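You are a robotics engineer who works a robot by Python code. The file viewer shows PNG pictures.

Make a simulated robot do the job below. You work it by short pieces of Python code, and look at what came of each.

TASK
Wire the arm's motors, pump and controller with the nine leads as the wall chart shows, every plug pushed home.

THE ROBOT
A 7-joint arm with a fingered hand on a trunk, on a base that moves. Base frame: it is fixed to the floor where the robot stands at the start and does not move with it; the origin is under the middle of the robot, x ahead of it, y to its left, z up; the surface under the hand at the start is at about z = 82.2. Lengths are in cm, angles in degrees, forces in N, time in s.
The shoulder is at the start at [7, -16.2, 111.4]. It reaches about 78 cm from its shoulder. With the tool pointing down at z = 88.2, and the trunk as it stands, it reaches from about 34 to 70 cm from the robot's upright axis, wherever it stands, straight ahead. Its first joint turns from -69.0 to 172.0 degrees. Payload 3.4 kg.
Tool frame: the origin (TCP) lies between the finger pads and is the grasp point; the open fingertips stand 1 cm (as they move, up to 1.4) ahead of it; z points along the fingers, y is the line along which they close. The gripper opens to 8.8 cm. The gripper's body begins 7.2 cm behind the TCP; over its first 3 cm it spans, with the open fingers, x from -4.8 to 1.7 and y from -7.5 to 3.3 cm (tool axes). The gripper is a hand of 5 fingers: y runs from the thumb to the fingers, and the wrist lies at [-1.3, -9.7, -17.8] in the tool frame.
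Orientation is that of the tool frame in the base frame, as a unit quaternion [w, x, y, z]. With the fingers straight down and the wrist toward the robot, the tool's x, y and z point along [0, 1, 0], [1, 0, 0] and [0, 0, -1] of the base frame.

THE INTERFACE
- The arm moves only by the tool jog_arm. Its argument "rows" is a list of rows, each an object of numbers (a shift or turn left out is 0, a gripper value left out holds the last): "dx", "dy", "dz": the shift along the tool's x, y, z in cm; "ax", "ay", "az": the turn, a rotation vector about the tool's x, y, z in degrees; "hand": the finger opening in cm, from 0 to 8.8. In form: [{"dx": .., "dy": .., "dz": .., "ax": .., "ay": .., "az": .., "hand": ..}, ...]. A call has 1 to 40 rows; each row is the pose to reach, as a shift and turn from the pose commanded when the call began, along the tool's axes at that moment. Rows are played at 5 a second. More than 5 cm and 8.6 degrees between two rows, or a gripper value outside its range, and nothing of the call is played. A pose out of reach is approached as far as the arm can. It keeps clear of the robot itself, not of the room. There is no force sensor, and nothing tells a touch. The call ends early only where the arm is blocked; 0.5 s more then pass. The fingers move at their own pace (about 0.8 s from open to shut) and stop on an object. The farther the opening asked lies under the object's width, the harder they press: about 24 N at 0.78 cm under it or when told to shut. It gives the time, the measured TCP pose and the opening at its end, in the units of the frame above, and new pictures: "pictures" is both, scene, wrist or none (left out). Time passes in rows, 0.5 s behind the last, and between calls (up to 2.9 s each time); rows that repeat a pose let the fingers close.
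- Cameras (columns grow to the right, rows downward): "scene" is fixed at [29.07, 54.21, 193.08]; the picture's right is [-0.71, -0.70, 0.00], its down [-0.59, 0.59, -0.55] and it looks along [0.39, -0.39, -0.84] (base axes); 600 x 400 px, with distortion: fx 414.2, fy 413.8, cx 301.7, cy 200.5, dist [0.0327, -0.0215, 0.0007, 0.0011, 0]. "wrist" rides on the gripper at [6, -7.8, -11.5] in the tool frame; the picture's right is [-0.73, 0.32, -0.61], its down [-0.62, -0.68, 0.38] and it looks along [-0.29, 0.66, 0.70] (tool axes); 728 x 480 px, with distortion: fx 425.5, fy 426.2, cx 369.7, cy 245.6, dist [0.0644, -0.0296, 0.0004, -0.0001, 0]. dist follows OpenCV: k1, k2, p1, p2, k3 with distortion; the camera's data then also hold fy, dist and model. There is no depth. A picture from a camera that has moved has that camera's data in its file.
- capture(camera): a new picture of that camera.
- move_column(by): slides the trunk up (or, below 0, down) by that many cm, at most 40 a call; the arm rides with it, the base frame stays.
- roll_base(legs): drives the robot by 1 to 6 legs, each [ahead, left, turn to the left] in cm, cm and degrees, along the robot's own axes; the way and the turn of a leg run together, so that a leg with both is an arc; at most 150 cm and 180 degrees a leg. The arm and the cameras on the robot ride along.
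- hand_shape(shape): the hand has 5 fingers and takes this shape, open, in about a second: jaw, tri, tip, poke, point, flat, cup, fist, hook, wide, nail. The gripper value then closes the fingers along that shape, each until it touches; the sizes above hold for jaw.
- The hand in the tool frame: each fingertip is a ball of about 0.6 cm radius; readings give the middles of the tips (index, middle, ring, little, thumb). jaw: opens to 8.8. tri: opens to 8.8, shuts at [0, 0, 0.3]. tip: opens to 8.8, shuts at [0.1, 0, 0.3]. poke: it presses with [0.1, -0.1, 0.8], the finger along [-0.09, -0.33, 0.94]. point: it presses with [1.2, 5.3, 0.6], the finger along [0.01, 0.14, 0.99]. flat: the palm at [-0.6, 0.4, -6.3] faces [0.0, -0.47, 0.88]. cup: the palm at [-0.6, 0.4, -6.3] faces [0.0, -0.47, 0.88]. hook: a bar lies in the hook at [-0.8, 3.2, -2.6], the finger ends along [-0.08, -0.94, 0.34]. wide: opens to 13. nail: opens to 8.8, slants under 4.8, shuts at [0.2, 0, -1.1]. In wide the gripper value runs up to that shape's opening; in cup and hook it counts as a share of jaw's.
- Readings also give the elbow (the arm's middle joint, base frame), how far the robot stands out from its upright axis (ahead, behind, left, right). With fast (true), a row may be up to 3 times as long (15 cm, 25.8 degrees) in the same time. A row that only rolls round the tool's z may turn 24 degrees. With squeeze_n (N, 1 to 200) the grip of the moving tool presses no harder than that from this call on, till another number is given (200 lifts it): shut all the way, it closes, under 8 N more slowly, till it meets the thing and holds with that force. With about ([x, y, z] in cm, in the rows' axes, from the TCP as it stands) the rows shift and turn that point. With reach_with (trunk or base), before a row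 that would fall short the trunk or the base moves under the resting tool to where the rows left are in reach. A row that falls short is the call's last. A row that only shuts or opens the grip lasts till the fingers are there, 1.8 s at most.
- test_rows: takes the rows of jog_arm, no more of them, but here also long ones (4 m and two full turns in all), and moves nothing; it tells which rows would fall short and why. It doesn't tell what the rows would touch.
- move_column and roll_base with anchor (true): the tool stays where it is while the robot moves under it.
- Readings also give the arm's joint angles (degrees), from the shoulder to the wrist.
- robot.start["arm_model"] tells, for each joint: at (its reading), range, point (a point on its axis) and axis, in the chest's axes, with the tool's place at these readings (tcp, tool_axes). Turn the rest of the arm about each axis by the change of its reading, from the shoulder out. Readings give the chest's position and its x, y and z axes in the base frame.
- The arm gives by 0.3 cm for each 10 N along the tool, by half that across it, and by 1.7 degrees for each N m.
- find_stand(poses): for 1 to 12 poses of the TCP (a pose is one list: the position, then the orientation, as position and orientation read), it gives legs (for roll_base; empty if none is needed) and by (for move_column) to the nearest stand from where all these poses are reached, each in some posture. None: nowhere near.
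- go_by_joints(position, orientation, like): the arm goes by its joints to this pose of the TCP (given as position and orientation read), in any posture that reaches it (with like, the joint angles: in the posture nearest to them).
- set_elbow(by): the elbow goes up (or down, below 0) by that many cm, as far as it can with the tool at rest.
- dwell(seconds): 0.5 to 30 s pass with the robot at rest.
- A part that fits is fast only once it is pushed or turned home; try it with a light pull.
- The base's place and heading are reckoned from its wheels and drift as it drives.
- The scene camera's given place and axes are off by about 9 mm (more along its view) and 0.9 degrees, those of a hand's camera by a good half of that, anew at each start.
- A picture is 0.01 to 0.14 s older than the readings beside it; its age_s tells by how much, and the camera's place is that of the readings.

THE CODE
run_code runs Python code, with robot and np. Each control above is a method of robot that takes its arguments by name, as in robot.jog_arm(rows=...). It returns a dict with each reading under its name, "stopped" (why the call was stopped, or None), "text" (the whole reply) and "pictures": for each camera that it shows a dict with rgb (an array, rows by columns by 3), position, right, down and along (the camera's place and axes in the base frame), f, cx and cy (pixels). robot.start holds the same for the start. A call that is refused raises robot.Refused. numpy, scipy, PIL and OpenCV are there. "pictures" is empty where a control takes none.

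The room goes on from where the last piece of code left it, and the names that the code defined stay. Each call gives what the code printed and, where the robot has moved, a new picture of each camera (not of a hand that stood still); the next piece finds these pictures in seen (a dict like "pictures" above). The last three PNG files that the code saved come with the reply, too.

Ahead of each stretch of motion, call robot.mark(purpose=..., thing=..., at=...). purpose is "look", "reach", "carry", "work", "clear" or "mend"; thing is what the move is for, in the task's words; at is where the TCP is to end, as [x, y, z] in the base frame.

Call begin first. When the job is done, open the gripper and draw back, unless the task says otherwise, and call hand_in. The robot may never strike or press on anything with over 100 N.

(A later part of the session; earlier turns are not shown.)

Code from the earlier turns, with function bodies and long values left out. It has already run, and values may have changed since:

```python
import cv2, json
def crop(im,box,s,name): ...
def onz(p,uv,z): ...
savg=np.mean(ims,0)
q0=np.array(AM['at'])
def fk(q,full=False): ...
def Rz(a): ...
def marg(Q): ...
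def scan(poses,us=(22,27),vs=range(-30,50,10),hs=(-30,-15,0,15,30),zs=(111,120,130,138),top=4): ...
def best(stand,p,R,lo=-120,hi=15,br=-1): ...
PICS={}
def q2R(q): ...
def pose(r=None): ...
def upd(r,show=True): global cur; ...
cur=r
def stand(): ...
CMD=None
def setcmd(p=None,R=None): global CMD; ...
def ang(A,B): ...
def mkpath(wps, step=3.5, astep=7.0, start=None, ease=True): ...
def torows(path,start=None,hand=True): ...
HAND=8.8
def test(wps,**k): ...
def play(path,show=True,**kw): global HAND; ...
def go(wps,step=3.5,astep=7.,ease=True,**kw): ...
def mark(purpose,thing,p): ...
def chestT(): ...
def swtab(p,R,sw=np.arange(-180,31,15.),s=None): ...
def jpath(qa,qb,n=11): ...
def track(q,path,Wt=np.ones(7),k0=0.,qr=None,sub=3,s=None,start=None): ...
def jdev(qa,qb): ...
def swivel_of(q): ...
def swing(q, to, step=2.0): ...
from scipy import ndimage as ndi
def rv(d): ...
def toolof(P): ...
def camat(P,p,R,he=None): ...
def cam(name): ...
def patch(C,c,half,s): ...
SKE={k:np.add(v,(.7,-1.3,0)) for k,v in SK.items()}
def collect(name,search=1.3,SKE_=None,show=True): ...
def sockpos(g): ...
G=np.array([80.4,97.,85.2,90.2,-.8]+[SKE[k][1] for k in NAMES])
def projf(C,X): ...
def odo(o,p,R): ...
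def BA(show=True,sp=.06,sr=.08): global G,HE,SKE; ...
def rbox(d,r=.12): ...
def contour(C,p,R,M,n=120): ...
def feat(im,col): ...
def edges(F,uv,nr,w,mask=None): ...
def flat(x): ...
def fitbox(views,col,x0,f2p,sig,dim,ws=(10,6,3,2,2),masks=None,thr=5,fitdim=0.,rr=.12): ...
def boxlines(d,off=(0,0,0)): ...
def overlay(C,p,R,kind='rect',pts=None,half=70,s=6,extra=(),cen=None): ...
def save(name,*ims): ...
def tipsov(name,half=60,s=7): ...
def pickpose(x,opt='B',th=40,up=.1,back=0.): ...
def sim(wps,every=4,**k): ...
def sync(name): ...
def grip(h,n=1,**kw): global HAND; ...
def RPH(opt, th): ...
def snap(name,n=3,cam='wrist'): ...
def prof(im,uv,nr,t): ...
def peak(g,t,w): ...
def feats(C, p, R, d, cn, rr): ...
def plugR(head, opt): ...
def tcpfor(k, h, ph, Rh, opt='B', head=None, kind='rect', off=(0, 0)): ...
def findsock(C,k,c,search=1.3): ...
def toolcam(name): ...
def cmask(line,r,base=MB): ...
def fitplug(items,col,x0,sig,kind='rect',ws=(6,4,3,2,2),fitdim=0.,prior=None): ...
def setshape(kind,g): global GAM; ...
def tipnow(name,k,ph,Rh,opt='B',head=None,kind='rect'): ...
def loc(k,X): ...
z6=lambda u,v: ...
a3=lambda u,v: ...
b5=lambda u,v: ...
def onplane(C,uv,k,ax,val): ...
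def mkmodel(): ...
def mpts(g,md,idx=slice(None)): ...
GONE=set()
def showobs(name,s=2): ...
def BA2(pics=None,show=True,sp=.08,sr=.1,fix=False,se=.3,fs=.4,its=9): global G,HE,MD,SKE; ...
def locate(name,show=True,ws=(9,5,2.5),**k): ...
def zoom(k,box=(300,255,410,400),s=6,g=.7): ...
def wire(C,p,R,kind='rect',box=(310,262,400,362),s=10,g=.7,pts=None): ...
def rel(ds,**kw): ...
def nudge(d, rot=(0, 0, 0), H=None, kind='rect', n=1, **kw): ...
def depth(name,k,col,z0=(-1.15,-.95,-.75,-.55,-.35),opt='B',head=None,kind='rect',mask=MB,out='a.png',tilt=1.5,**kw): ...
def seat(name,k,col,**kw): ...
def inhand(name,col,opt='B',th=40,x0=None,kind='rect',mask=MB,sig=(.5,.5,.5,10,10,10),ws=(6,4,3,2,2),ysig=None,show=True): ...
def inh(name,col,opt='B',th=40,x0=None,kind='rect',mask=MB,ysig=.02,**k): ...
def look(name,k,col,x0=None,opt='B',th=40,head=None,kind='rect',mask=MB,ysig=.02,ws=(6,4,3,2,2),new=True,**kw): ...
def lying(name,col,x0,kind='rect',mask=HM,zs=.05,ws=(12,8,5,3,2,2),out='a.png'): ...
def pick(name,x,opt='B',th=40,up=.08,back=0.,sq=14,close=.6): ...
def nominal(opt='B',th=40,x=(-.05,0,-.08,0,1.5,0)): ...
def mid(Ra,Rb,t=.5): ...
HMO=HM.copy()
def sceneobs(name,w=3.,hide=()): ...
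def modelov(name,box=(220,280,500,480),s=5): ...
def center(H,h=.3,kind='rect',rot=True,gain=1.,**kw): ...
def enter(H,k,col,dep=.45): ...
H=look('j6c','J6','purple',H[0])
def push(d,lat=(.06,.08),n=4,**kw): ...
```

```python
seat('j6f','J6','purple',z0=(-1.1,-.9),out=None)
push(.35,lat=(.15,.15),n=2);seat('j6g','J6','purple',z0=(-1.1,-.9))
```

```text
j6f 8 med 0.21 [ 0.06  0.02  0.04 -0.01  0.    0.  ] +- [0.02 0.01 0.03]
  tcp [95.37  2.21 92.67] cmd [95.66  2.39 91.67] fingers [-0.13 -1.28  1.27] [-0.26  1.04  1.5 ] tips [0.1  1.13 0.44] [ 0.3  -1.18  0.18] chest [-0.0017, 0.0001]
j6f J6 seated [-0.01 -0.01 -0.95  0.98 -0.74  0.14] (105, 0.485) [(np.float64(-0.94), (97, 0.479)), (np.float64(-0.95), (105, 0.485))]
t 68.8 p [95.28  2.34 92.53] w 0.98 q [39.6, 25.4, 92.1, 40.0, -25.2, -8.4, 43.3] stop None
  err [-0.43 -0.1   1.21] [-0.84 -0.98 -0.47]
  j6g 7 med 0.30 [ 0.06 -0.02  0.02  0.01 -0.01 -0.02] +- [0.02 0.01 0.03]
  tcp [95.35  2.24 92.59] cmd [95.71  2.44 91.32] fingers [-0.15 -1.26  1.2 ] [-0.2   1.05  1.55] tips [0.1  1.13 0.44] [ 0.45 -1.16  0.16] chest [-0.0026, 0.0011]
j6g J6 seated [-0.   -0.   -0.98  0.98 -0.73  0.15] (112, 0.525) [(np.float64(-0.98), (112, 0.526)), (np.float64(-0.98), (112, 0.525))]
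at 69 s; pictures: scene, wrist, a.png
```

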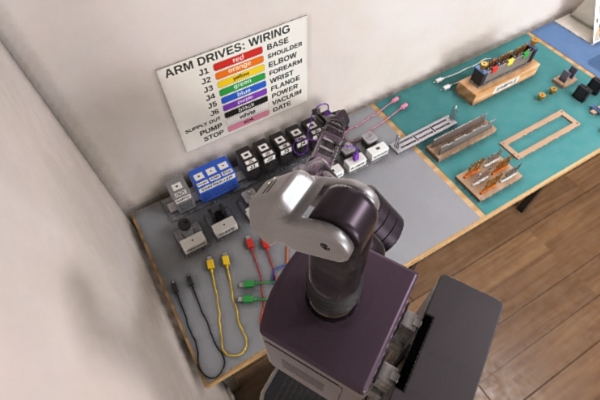

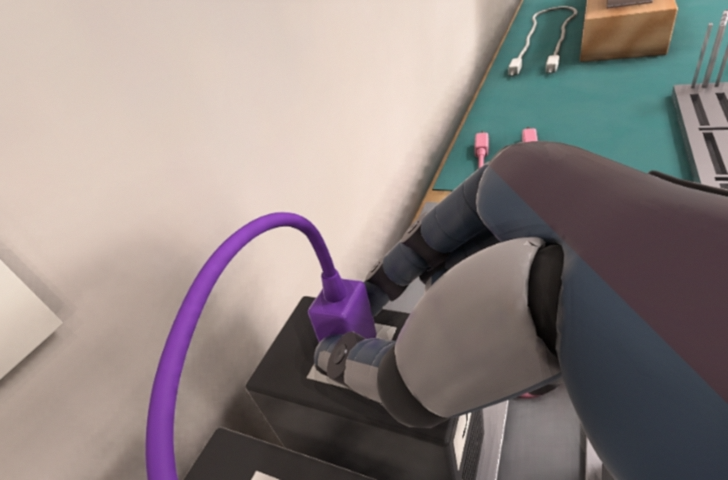

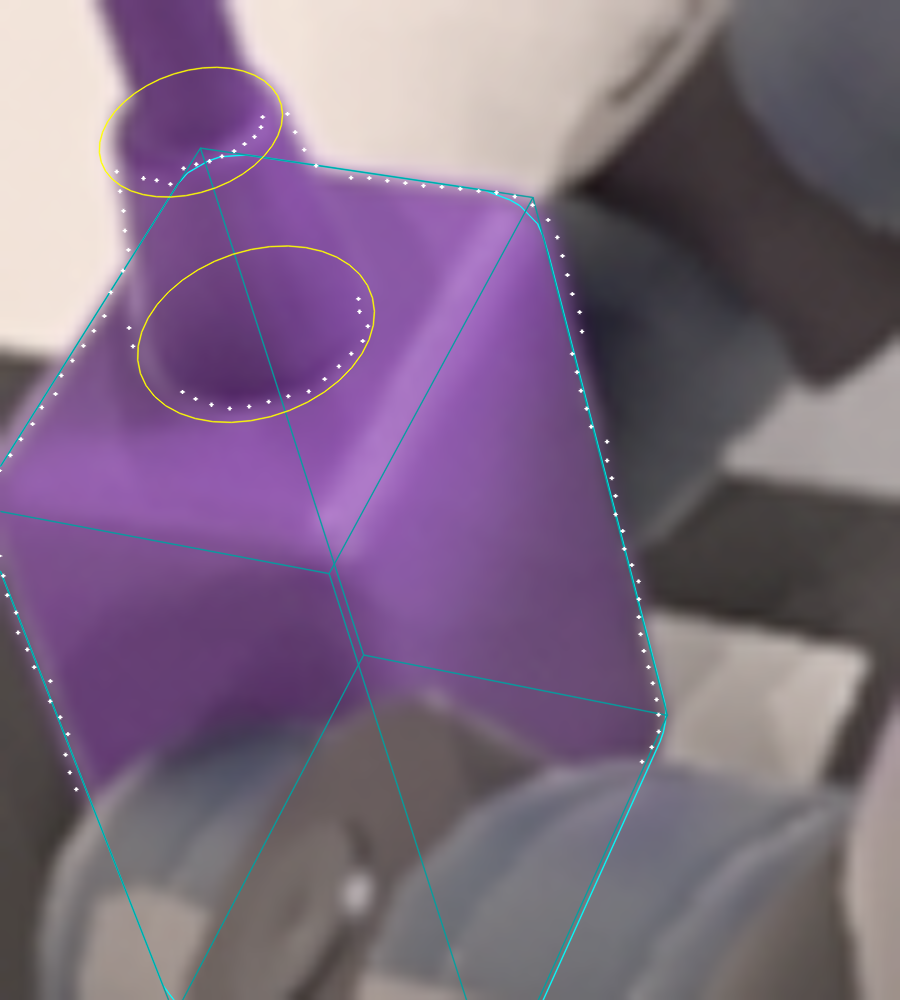

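```python
def letgo(name,k,col,free,back=(-5,0,3.8),opening=3.1,pull=.2,**kw):
    # free: measured minus commanded pose in free air
    pm=PICS[name]['fit'][0];p,R=CMD;p1=pm-np.array(free)+[0,0,.12];p2=p1+[0,0,pull];back=np.array(back,float)
    play([((p+p1)/2,R,HAND),(p1,R,HAND),(p2,R,HAND)]);snap(name+'p');locate(name+'p');print('  pull: tcp-cmd-free',PICS[name+'p']['fit'][0]-p2-free);x=depth(name+'p',k,col,z0=(-1.1,-.9),out=None,**kw)
    return x
def away(name,k,col,back=(-5,0,3.8),opening=3.1,box=(215,280,335,420),**kw):
    p,R=CMD;back=np.array(back,float);mark('clear',col+' lead plug',p+back)
    play([(p,R,opening),(p+back*.2,R,opening),(p+back*.55,R,opening),(p+back,R,opening)]);GONE.add(k)
    return seat(name,k,col,z0=(-1.1,-.9),mask=HMO,box=box,s=8,**kw)
letgo('j6g','J6','purple',(-.22,.1,.04))
```

```text
t 69.7 p [95.5   2.31 92.8 ] w 0.92 q [39.4, 23.7, 89.9, 45.0, -23.1, -12.9, 42.8] stop None
  err [-0.07  0.17 -0.07] [-0.32  0.18 -0.02]
  j6gp 6 med 0.09 [-0.05 -0.04  0.04  0.02 -0.02 -0.03] +- [0.02 0.02 0.04]
  pull: tcp-cmd-free [ 0.05 -0.   -0.04]
j6gp J6 seated [-0.   -0.   -0.91  0.67 -0.34 -0.01] (106, 0.521) [(np.float64(-0.91), (106, 0.521)), (np.float64(-0.9), (103, 0.511))]
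at 70 s; pictures: scene, wrist
```

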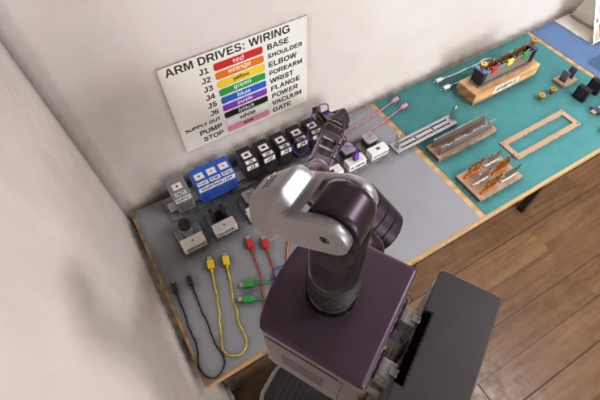

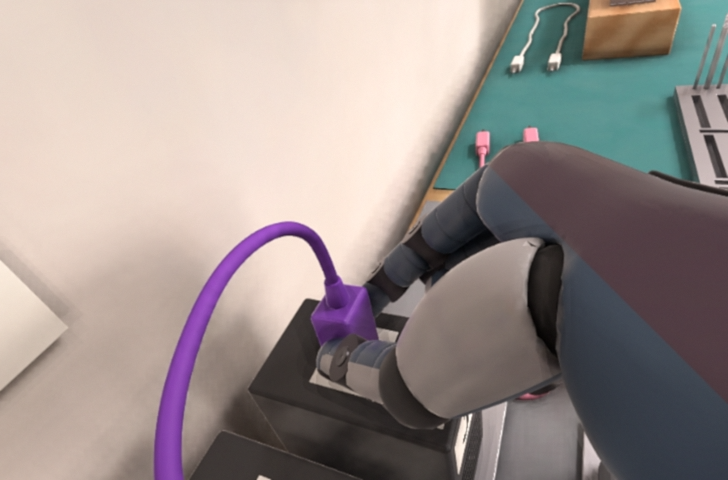

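```python
save('b.png',modelov('j6gp'));depth('j6gp','J6','purple',z0=(-1.1,-.9),tilt=8,box=(300,262,400,362))
for nm in('j6a','j6b','j6c','j6gp'):
    C=cam(nm);print(nm,loc('J6',onz(C,{'j6a':(268,402),'j6b':(259,412),'j6c':(257,401),'j6gp':(249,385)}[nm],G[3])))
```

```text
j6gp J6 seated [ 0.    0.   -1.07  2.8   0.73 -0.05] (109, 0.433) [(np.float64(-0.94), (87, 0.369)), (np.float64(-1.07), (109, 0.433))]
j6a [3.29 2.23 0.  ]
j6b [3.36 2.22 0.  ]
j6c [3.28 2.26 0.  ]
j6gp [3.34 2.13 0.  ]
at 70 s; pictures: b.png, a.png
```

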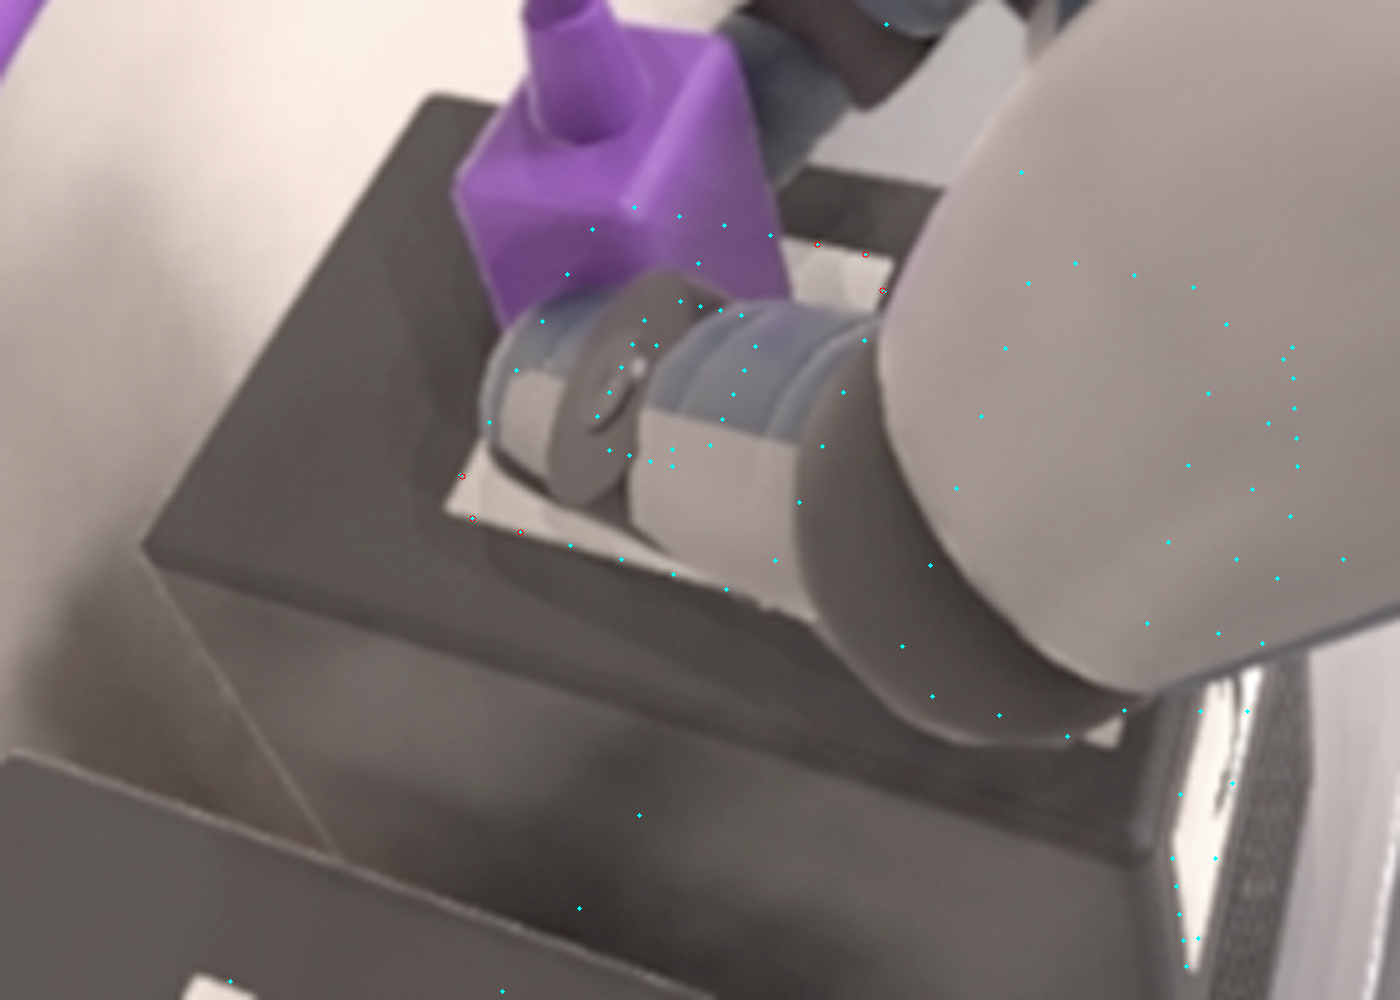

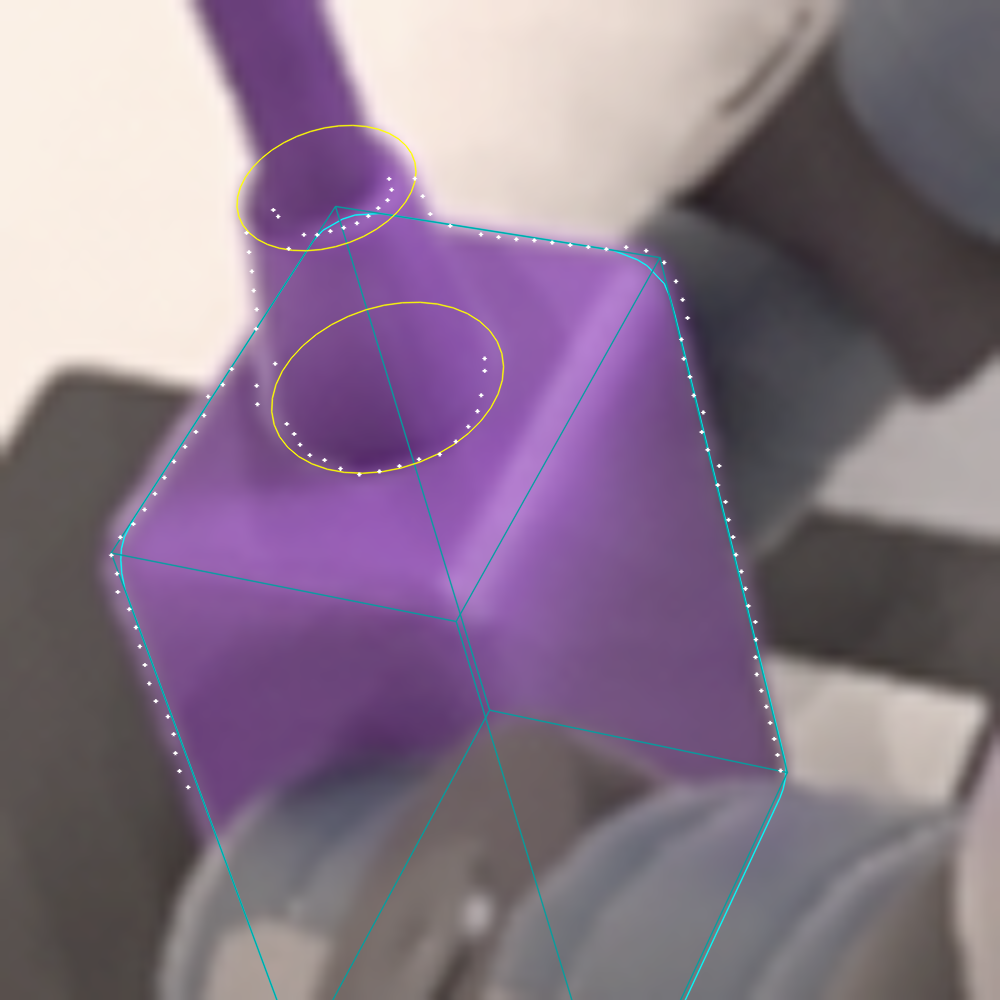

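```python
away('j6h','J6','purple',tilt=8)
```

```text
t 72.0 p [90.43  2.33 96.87] w 3.07 q [32.6, 13.7, 83.4, 73.8, -10.8, -31.7, 39.9] stop None
  err [-0.14  0.19  0.2 ] [-0.39 -0.08 -0.07]
  j6h 15 med 0.08 [ 0.03  0.03 -0.04  0.01 -0.03 -0.01] +- [0.03 0.02 0.04]
  tcp [90.49  2.3  96.85] cmd [90.57  2.14 96.67] fingers [-5.06 -2.35  5.43] [-5.33  2.25  5.44] tips [0.01 2.29 0.4 ] [ 0.04 -2.31  0.19] chest [0.0011, -0.0022]
j6h J6 seated [ 0.    0.01 -1.03  1.45  0.68  0.12] (154, 0.223) [(np.float64(-1.03), (154, 0.223)), (np.float64(-1.03), (155, 0.247))]
at 72 s; pictures: scene, wrist, a.png
```

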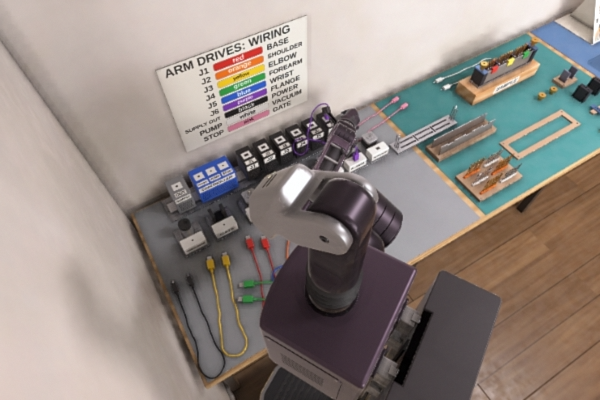

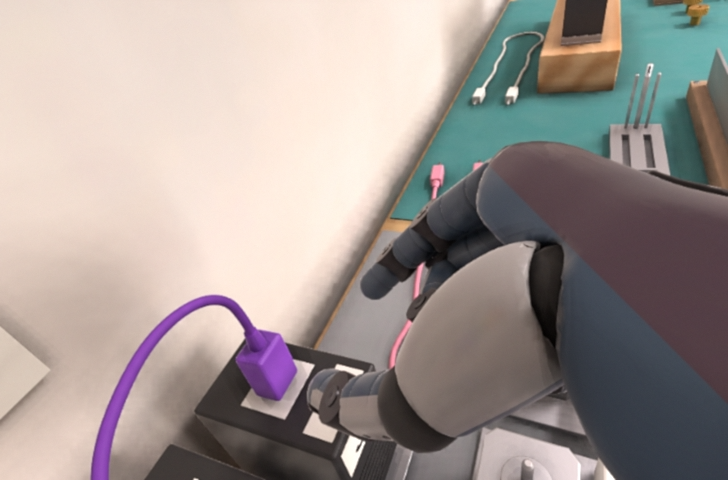

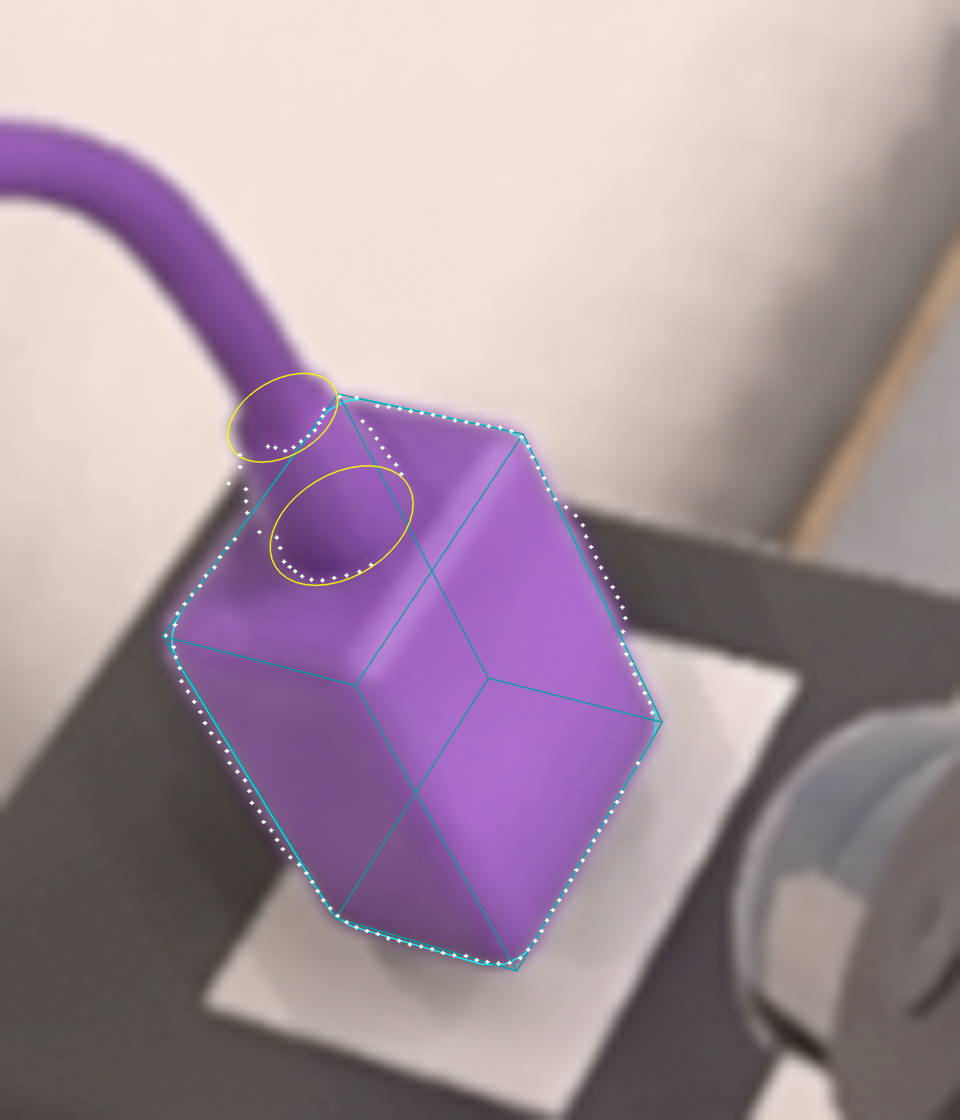

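```python
def scene(box=(150,90,420,300),s=5,name='b.png',n=4):
    im=np.mean([robot.capture(camera='scene')['pictures']['scene']['rgb'] for i in range(n)],0);crop(((im/255)**.8*255).astype(np.uint8),box,s,name);return im
scene((240,90,400,220),8)
crop(savg.astype(np.uint8),(235,255,355,340),12,'a.png')
```

```text
at 72 s; pictures: b.png, a.png
```

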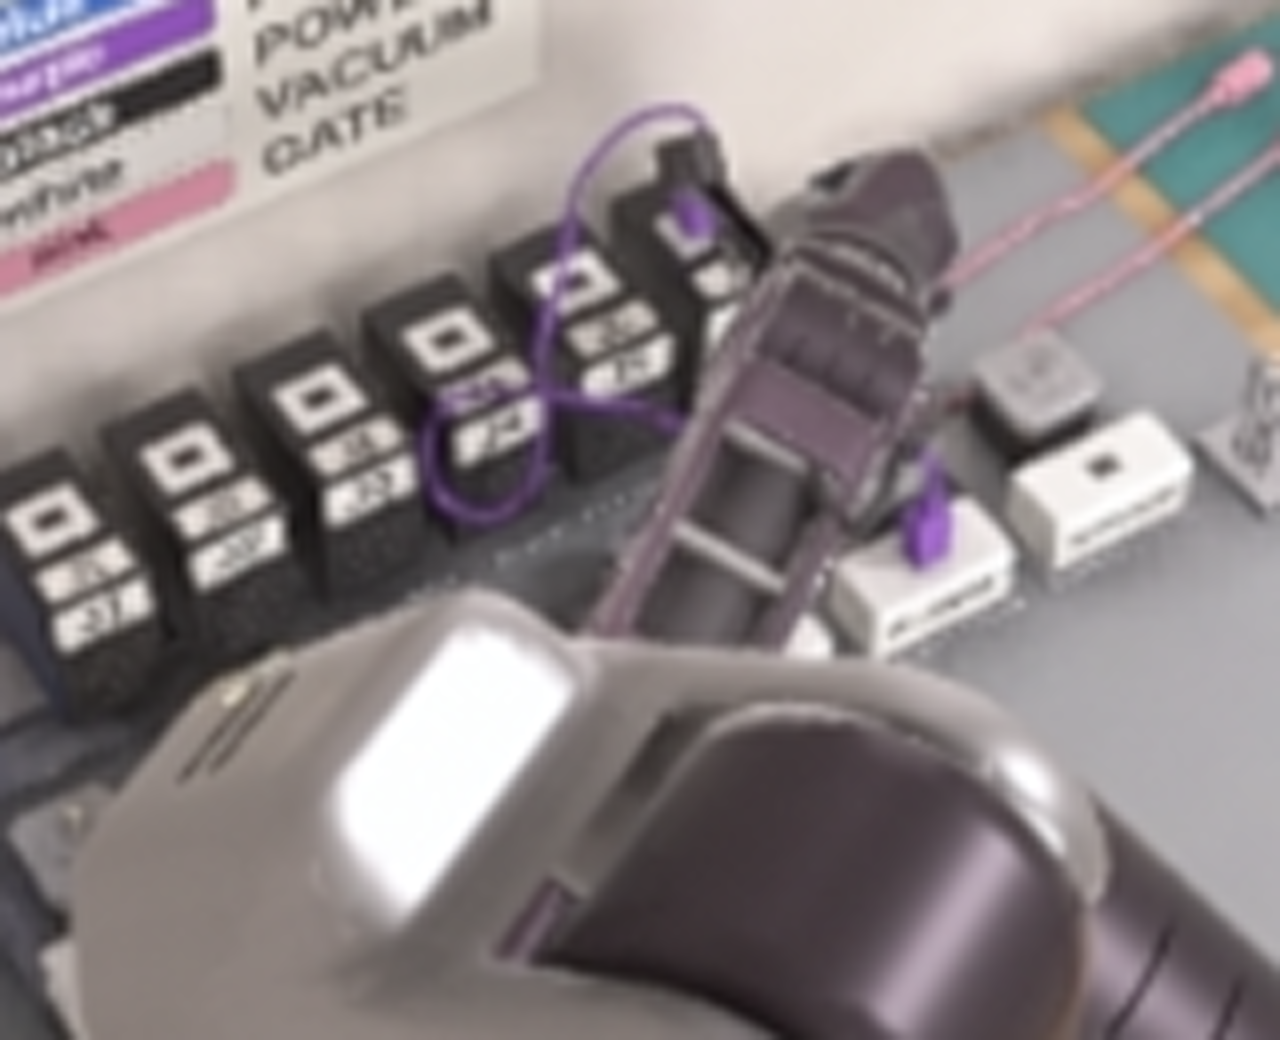

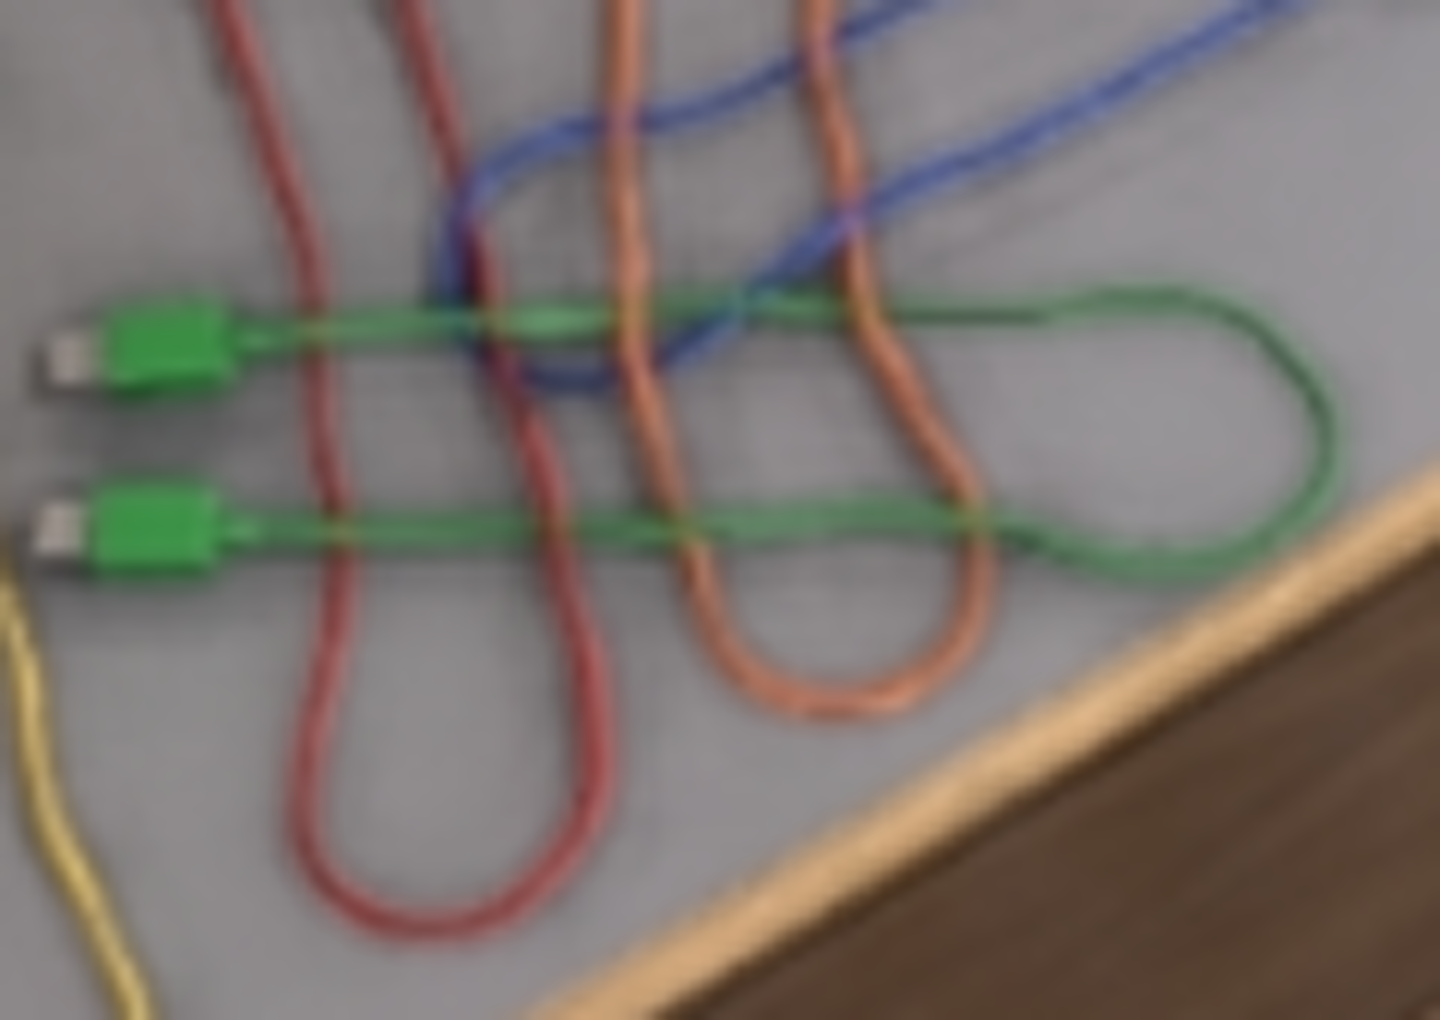

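```python
for k in('j6a','j6b','j6h'): sceneobs(k,2)
sync('j6h')
xo=lying('w3','orange',[69.9,28,83.0,-30],mask=None,out=None);xo2=lying('w3','orange',[69.6,33,83.0,-38],mask=None,out=None)
p,R=pickpose(xo);R1=CMD[1]
wp=[((83,2,103),R1),((72,12,103),mid(R1,R,.4)),(p+[-2,-1,9],mid(R1,R,.9),3.0),(p+[0,0,3],R,3.0)]
o=sim(wp+[(p,R)]);test(wp+[(p,R)])
ps,Rs=tcpfor('SHOULDER',.7,*nominal())
o=sim(wp+[(p,R),(p+[0,0,3],R),((70,20,94),mid(R,Rs,.5)),(ps+[-2,0,2.5],Rs),(ps,Rs)])
for a in o[::4]: print(a[0].round(),round(swivel_of(a[0])))
print(mid(R1,R,.5)[:,1],mid(R,Rs,.5)[:,1])
```

```text
w3 orange [ 69.88  28.04  83.03 -30.09] (168, 0.424) [0.01 0.01 0.02 0.28]
w3 orange [ 69.76  32.94  83.01 -37.73] (77, 0.289) [0.01 0.01 0.02 0.73]
sim: worst 0.0 0.0 min margin 13.8 end [-37.  27.   6. 105.   1. -19. -23.] -72
30 rows: every row is in reach
fingertips at the last pose, as now bent (base frame): [[76.3, 11.5, 83.0], [72.9, 11.3, 86.8], [73.2, 10.6, 88.1], [73.4, 10.3, 89.2], [73.1, 8.4, 83.1]]
sim: worst 0.0 0.0 min margin 8.9 end [ 21.  -8.  84.  91.  -9. -29.  47.] 34
[ 30.  12.  82.  83.  -8. -39.  40.] 33
[ 17.   8.  79. 103.   1. -53.  40.] 18
[ -3.   4.  73. 113.  17. -48.  32.] -5
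[-21.   1.  64. 121.  26. -39.  21.] -26
[-36.   3.  53. 127.  29. -30.   8.] -46
[-46.   8.  40. 130.  24. -24.  -5.] -61
[-48.  16.  24. 127.  12. -24. -17.] -68
[-37.  27.   7. 105.   3. -20. -25.] -72
[-42.  19.  18. 118.   3. -21. -12.] -65
[-41.   6.  29. 120.   7. -17.  -1.] -54
[-34.  -5.  40. 119.  12. -17.   9.] -40
[-22. -12.  53. 116.  14. -21.  17.] -21
[ -7. -14.  66. 111.  11. -28.  27.] -1
[  9. -13.  77. 105.   2. -34.  37.] 19
[ 21.  -8.  84.  91.  -9. -29.  47.] 34
[ 0.78 -0.19  0.59] [ 0.79 -0.22  0.57]
at 72 s; pictures: scene, wrist
```

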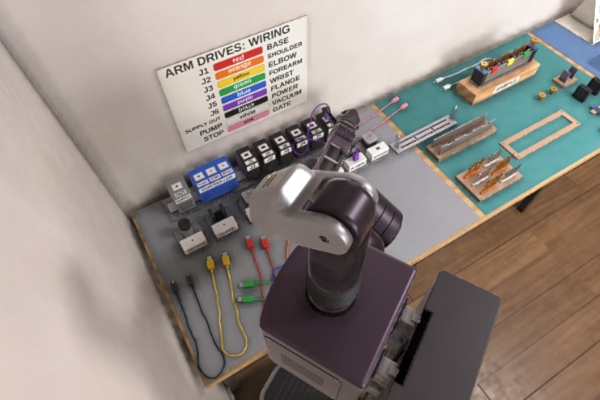

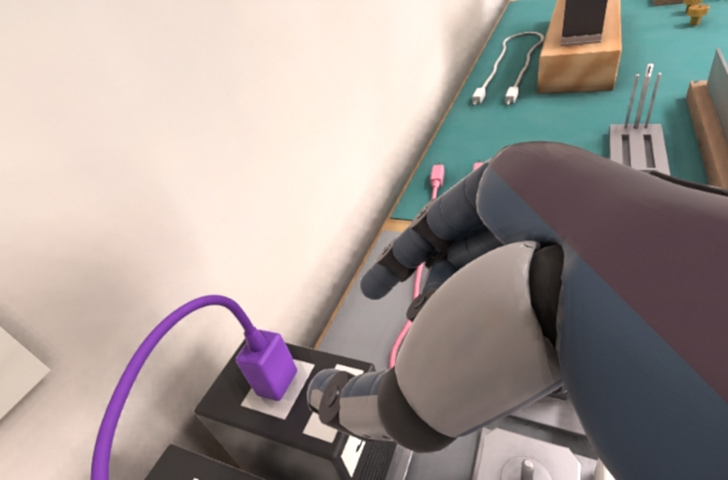

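```python
HS=[('cam',(6.4,-8.5,-12.3),2.1),('wrist',(-1.3,-9.7,-17.8),4.6),('cuff',(-1.3,-6.3,-13.2),3.8),('heel',(-2.8,-3,-9.5),2.2),('heel2',(-3.6,1.8,-7.5),1.4),('lit',(-3.9,3,-4.2),.9),('ring',(-2.5,3,-3.4),.9),('mid',(-1,3,-2.8),.9),
    ('idx',(.6,3.2,-3),1.),('imcp',(.8,2.2,-7),1.4),('thb',(.2,-3.2,-5),1.9),('thb2',(0,-2.4,-2.2),1.)]
BOX={'table':((41.5,-200,70),(101,72,82.3)),'wall':((100.3,-300,0),(130,300,300)),'lwall':((0,72.5,0),(130,100,300)),'boxes':((77.8,-11,80),(82.3,62.5,85.7)),'motors':((82.5,-9.8,80),(88,61,88.6)),
 'drives':((91.8,0,80),(100,58.2,91.3)),'rail':((75,-40,80),(80,-13,89)),'comb':((65,-46,80),(73,-22,88)),'tray':((46,-41,80),(59,-22,88)),'sample':((78.5,-83,80),(88.5,-50,86.5)),'sample2':((80.5,-80,80),(86.5,-53,95))}
def bdist(c,b): return np.linalg.norm(np.maximum(0,np.maximum(np.array(b[0])-c,c-np.array(b[1]))))
def clear(path,qs=None,s=None):
    w={};c,A=chestT() if s is None else (np.array([s[0],s[1],s[3]]),Rz(s[2]))
    for i,(p,R,h) in enumerate(path):
        sp=[(n,p+R@np.array(x),r) for n,x,r in HS]
        if qs is not None:
            ps=fk(qs[i][0],True)[2];e,wr=c+A@ps[3],c+A@ps[5];sp+=[('elbow',e,5.5),('fore',(e+wr)/2,4.5)]
        for n,x,r in sp:
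            for k,b in BOX.items():
                d=bdist(x,b)-r
                if d<w.get(k,(9e9,))[0]: w[k]=(round(float(d),1),n,i)
    print('clear:',{k:v for k,v in w.items() if v[0]<3})
def sim(wps,s=None,q=None,**k):
    path=mkpath(wps,**k);o=track(cur['joint angles'] if q is None else q,path,k0=.05,qr=q0,s=s)
    print('sim:',len(path),'rows worst',round(max(a[1] for a in o),2),round(max(a[2] for a in o),2),'min margin',round(min(marg(a[0]) for a in o),1),'max step',np.abs(np.diff([a[0] for a in o],axis=0)).max().round() if len(o)>1 else 0,'end',o[-1][0].round(),round(swivel_of(o[-1][0])));clear(path,o,s);return o
sim(wp+[(p,R)]);mark('reach','orange lead plug',p)
go(wp,step=4.2,astep=7.5);snap('o1');locate('o1');xo=lying('o1','orange',xo)
```

```text
sim: 30 rows worst 0.0 0.0 min margin 13.8 max step 8.0 end [-37.  27.   6. 105.   1. -19. -23.] -72
clear: {'table': (1.7, 'thb2', 29)}
t 78.2 p [69.78 28.21 86.37] w 2.99 q [-38.0, 23.2, 12.5, 111.6, 14.2, -25.2, -39.0] stop None
  err [0.06 0.08 0.03] [-0.    0.03 -0.29]
o1 orange [ 69.67  27.98  83.04 -30.4 ] (172, 0.213) [0.02 0.   0.01 0.15]
at 78 s; pictures: scene, wrist, a.png
```

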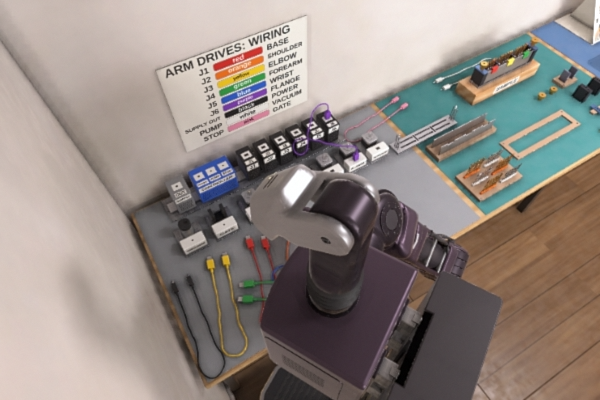

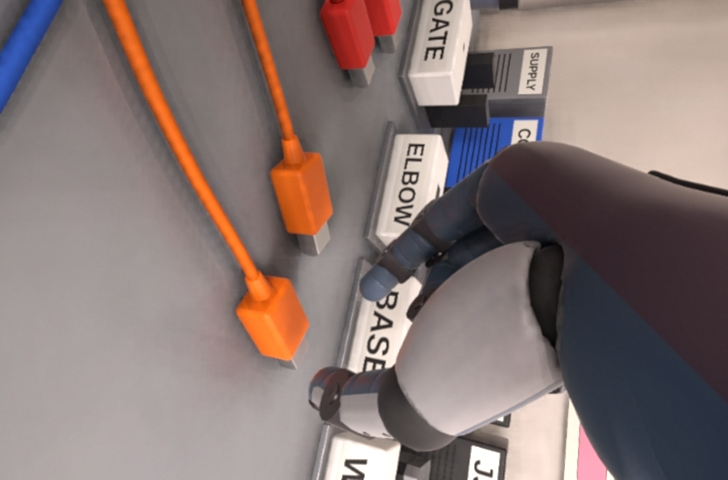

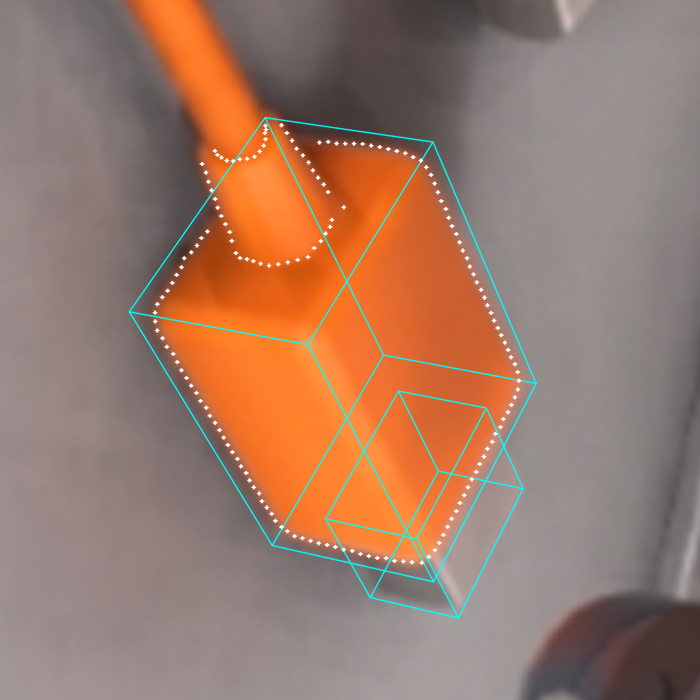

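```python
xo2=lying('o1','orange',xo2,out=None)
pick('o1',xo,up=-.05,back=.15);snap('o1g');H=inh('o1g','orange');save('b.png',wire(toolcam('o1g'),H[1],H[2],pts=H[3]))
p,R=CMD;ps,Rs=tcpfor('SHOULDER',.8,H[1],RPH('B',40)@rv([0,1,0]))
wp=[(p+[0,0,2.5],R),((70.5,21,92.5),mid(R,Rs,.45)),(ps+[-2.5,1,2.5],mid(R,Rs,.95)),(ps+[0,0,.8],Rs),(ps,Rs)];sim(wp);test(wp)
```

```text
o1 orange [ 69.48  32.8   83.05 -38.27] (171, 0.257) [0.02 0.01 0.01 0.22]
t 79.1 p [69.66 28.42 83.22] w 2.95 q [-35.7, 21.8, 10.2, 104.5, 12.9, -19.6, -40.0] stop None
  err [0.27 0.27 0.02] [ 0.09 -0.09  0.08]
t 80.5 p [69.51 28.32 83.27] w 1.29 q [-35.7, 21.8, 10.1, 104.4, 12.9, -19.7, -40.0] stop None
  tips [-0.07, 1.02, 0.27] [0.04, -1.46, 0.2]
o1g inhand [ 0.48 -0.   -0.14  1.5  -0.3   0.05] tips [ 2.97  0.01 -0.13] [ 2.99 -0.01 -0.13] (96, 0.289) (100, 0.261)
sim: 27 rows worst 0.0 0.0 min margin 7.2 max step 6.0 end [ 24.  -8.  87.  92.  -5. -29.  39.] 39
clear: {}
27 rows: every row is in reach
fingertips at the last pose, as now bent (base frame): [[80.1, -10.6, 89.3], [76.5, -8.2, 91.9], [75.3, -7.5, 91.2], [74.3, -7.2, 90.9], [80.7, -8.0, 89.4]]
at 80 s; pictures: scene, wrist, b.png
```

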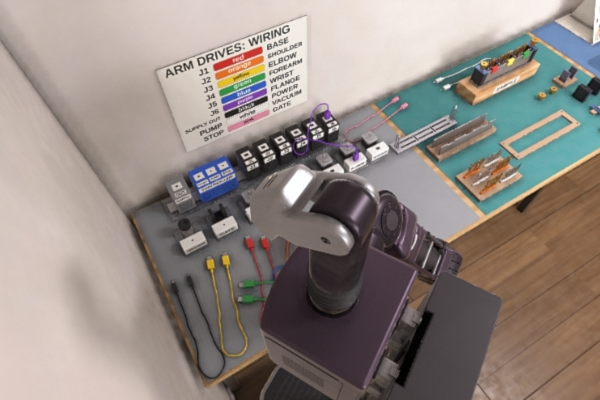

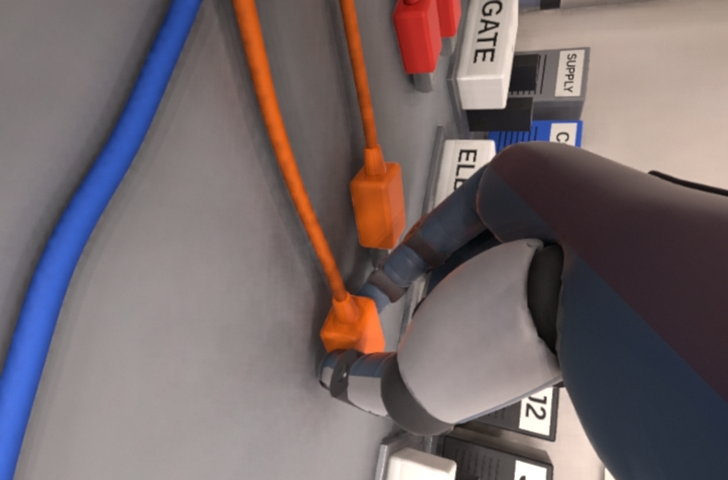

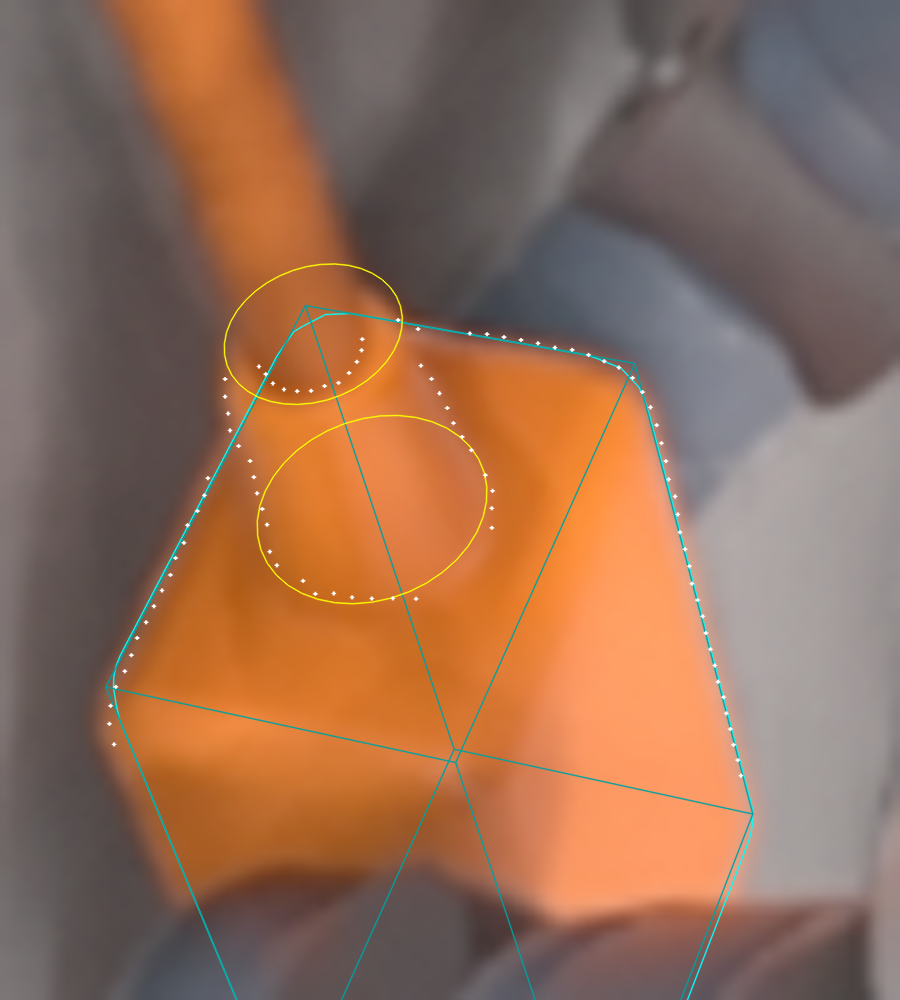

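```python
mark('carry','orange lead plug to SHOULDER',ps);go(wp,astep=7.5);H=look('o1a','SHOULDER','orange',H[0])
```

```text
t 87.3 p [80.31 10.64 89.46] w 1.25 q [-13.7, 13.3, 35.4, 92.0, -29.0, -48.2, 122.5] stop None
  err [ 0.39  0.03 -0.16] [ 0.24 -0.12 -0.  ]
  o1a 194 med 0.14 [-0.06  0.04 -0.02 -0.03 -0.06  0.05] +- [0.01 0.01 0.02]
o1a inhand [ 0.36 -0.   -0.21  0.57  2.5   2.81] tips [ 2.82  0.14 -0.35] [ 2.9  0.1 -0.3] (86, 0.403) (88, 0.275)
  tip-socket [ 0.42 -0.13  0.76] tilt [-2.65 -1.7  -0.47]
  tcp [80.19 10.59 89.46] cmd [79.92 10.61 89.62] fingers [ 0.32 -1.1   3.65] [0.14 1.47 3.78] chest [-0.0001, -0.002]
at 87 s; pictures: scene, wrist, a.png
```

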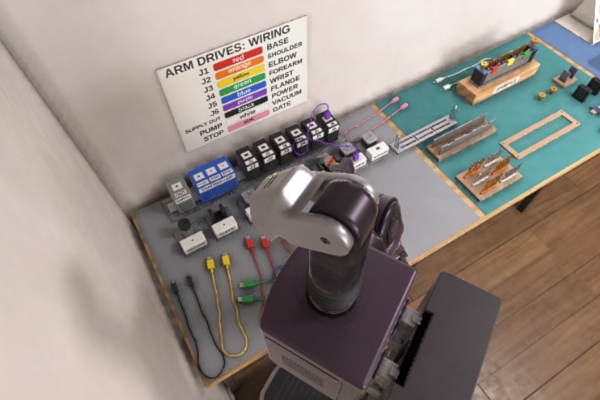

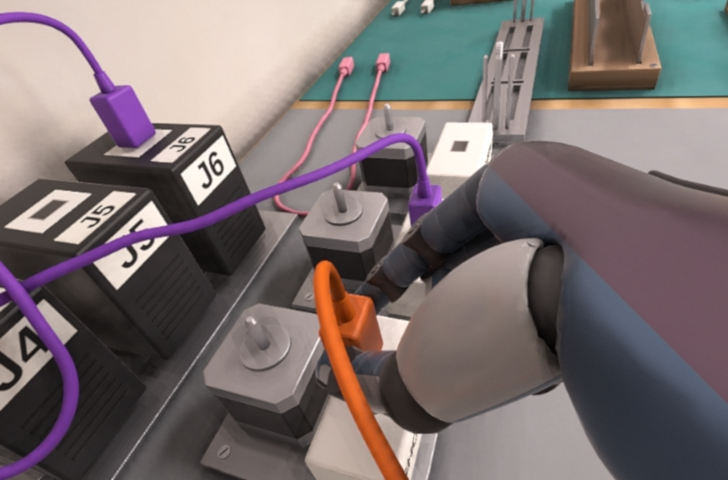

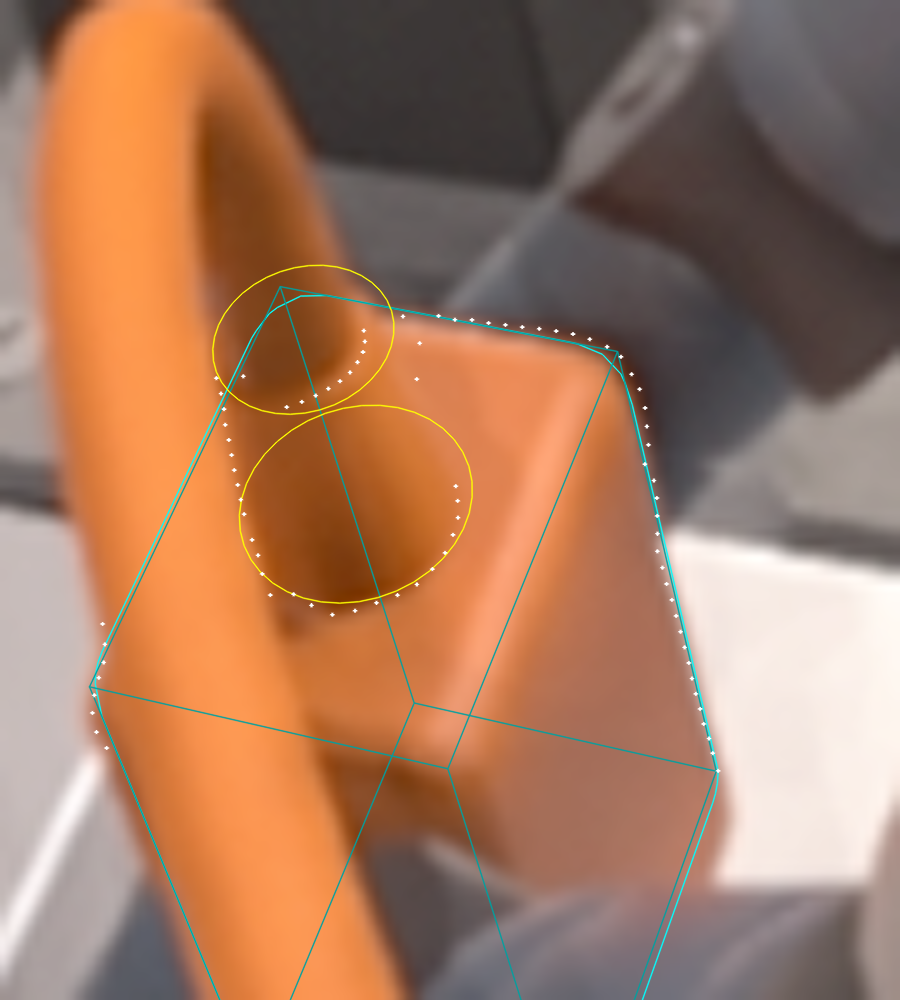

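```python
def thumbmask(name,col,yt=None,cable=None,cr=8):
    if yt is None:
        F=feat(PICS[name]['rgb'],col)[328:362,364:373].mean(1);yt=328+(-ndi.gaussian_filter1d(F,1,order=1)).argmax()
    m=np.zeros((480,728),np.uint8);P=np.array([(305,28),(318,12),(324,3),(334,-3),(345,-7),(353,-6),(361,-2),(368,0),(394,0)],float);P[:,1]+=yt-2
    cv2.fillPoly(m,[np.concatenate([P,[(398,325),(412,295),(460,250),(727,250),(727,479),(305,479)]]).round().astype(np.int32)],1)
    if cable is not None: cv2.polylines(m,[np.array(cable,np.int32)],False,1,int(2*cr))
    return m>0,yt
def look(name,k,col,x0=None,opt='B',th=40,head=None,kind='rect',mask=None,ysig=.02,ws=(6,4,3,2,2),new=True,yt=None,cable=None,cr=8,**kw):
    if new: snap(name);locate(name)
    if mask is None: mask,yt=thumbmask(name,col,yt,cable,cr)
    h=inh(name,col,opt,th,x0,kind,mask,ysig,ws=ws);t=tipnow(name,k,*h[1:3],opt,head,kind);p,R=PICS[name].get('fit') or toolof(PICS[name])
    T=PICS[name]['tips'];print('  yt',yt,'tcp-cmd',p-CMD[0],'fingers',p+R@T[0]-SKE[k],p+R@T[4]-SKE[k],'chest',cur['chest axes'][2][:2])
    save('a.png',wire(toolcam(name),h[1],h[2],kind,pts=h[3],**kw));return h[:3]+t
H=look('o1a','SHOULDER','orange',H[0],new=False,cable=[(324,290),(328,320),(333,345)])
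depth('o1a','J6','purple',z0=(-1.1,-.9),mask=None,tilt=8,box=(80,70,180,170),out='b.png')
```

```text
o1a inhand [ 0.31 -0.02 -0.22  1.08  2.49  4.41] tips [ 2.78  0.19 -0.35] [ 2.83  0.15 -0.3 ] (86, 0.366) (91, 0.385)
  tip-socket [ 0.42 -0.18  0.82] tilt [-4.25 -1.66 -0.97]
  yt 351 tcp-cmd [ 0.27 -0.02 -0.16] fingers [ 0.32 -1.1   3.65] [0.14 1.47 3.78] chest [-0.0001, -0.002]
o1a J6 seated [ 0.01  0.   -1.08  1.98  0.94  0.07] (167, 0.405) [(np.float64(-1.07), (168, 0.429)), (np.float64(-1.08), (167, 0.405))]
at 87 s; pictures: a.png, b.png
```

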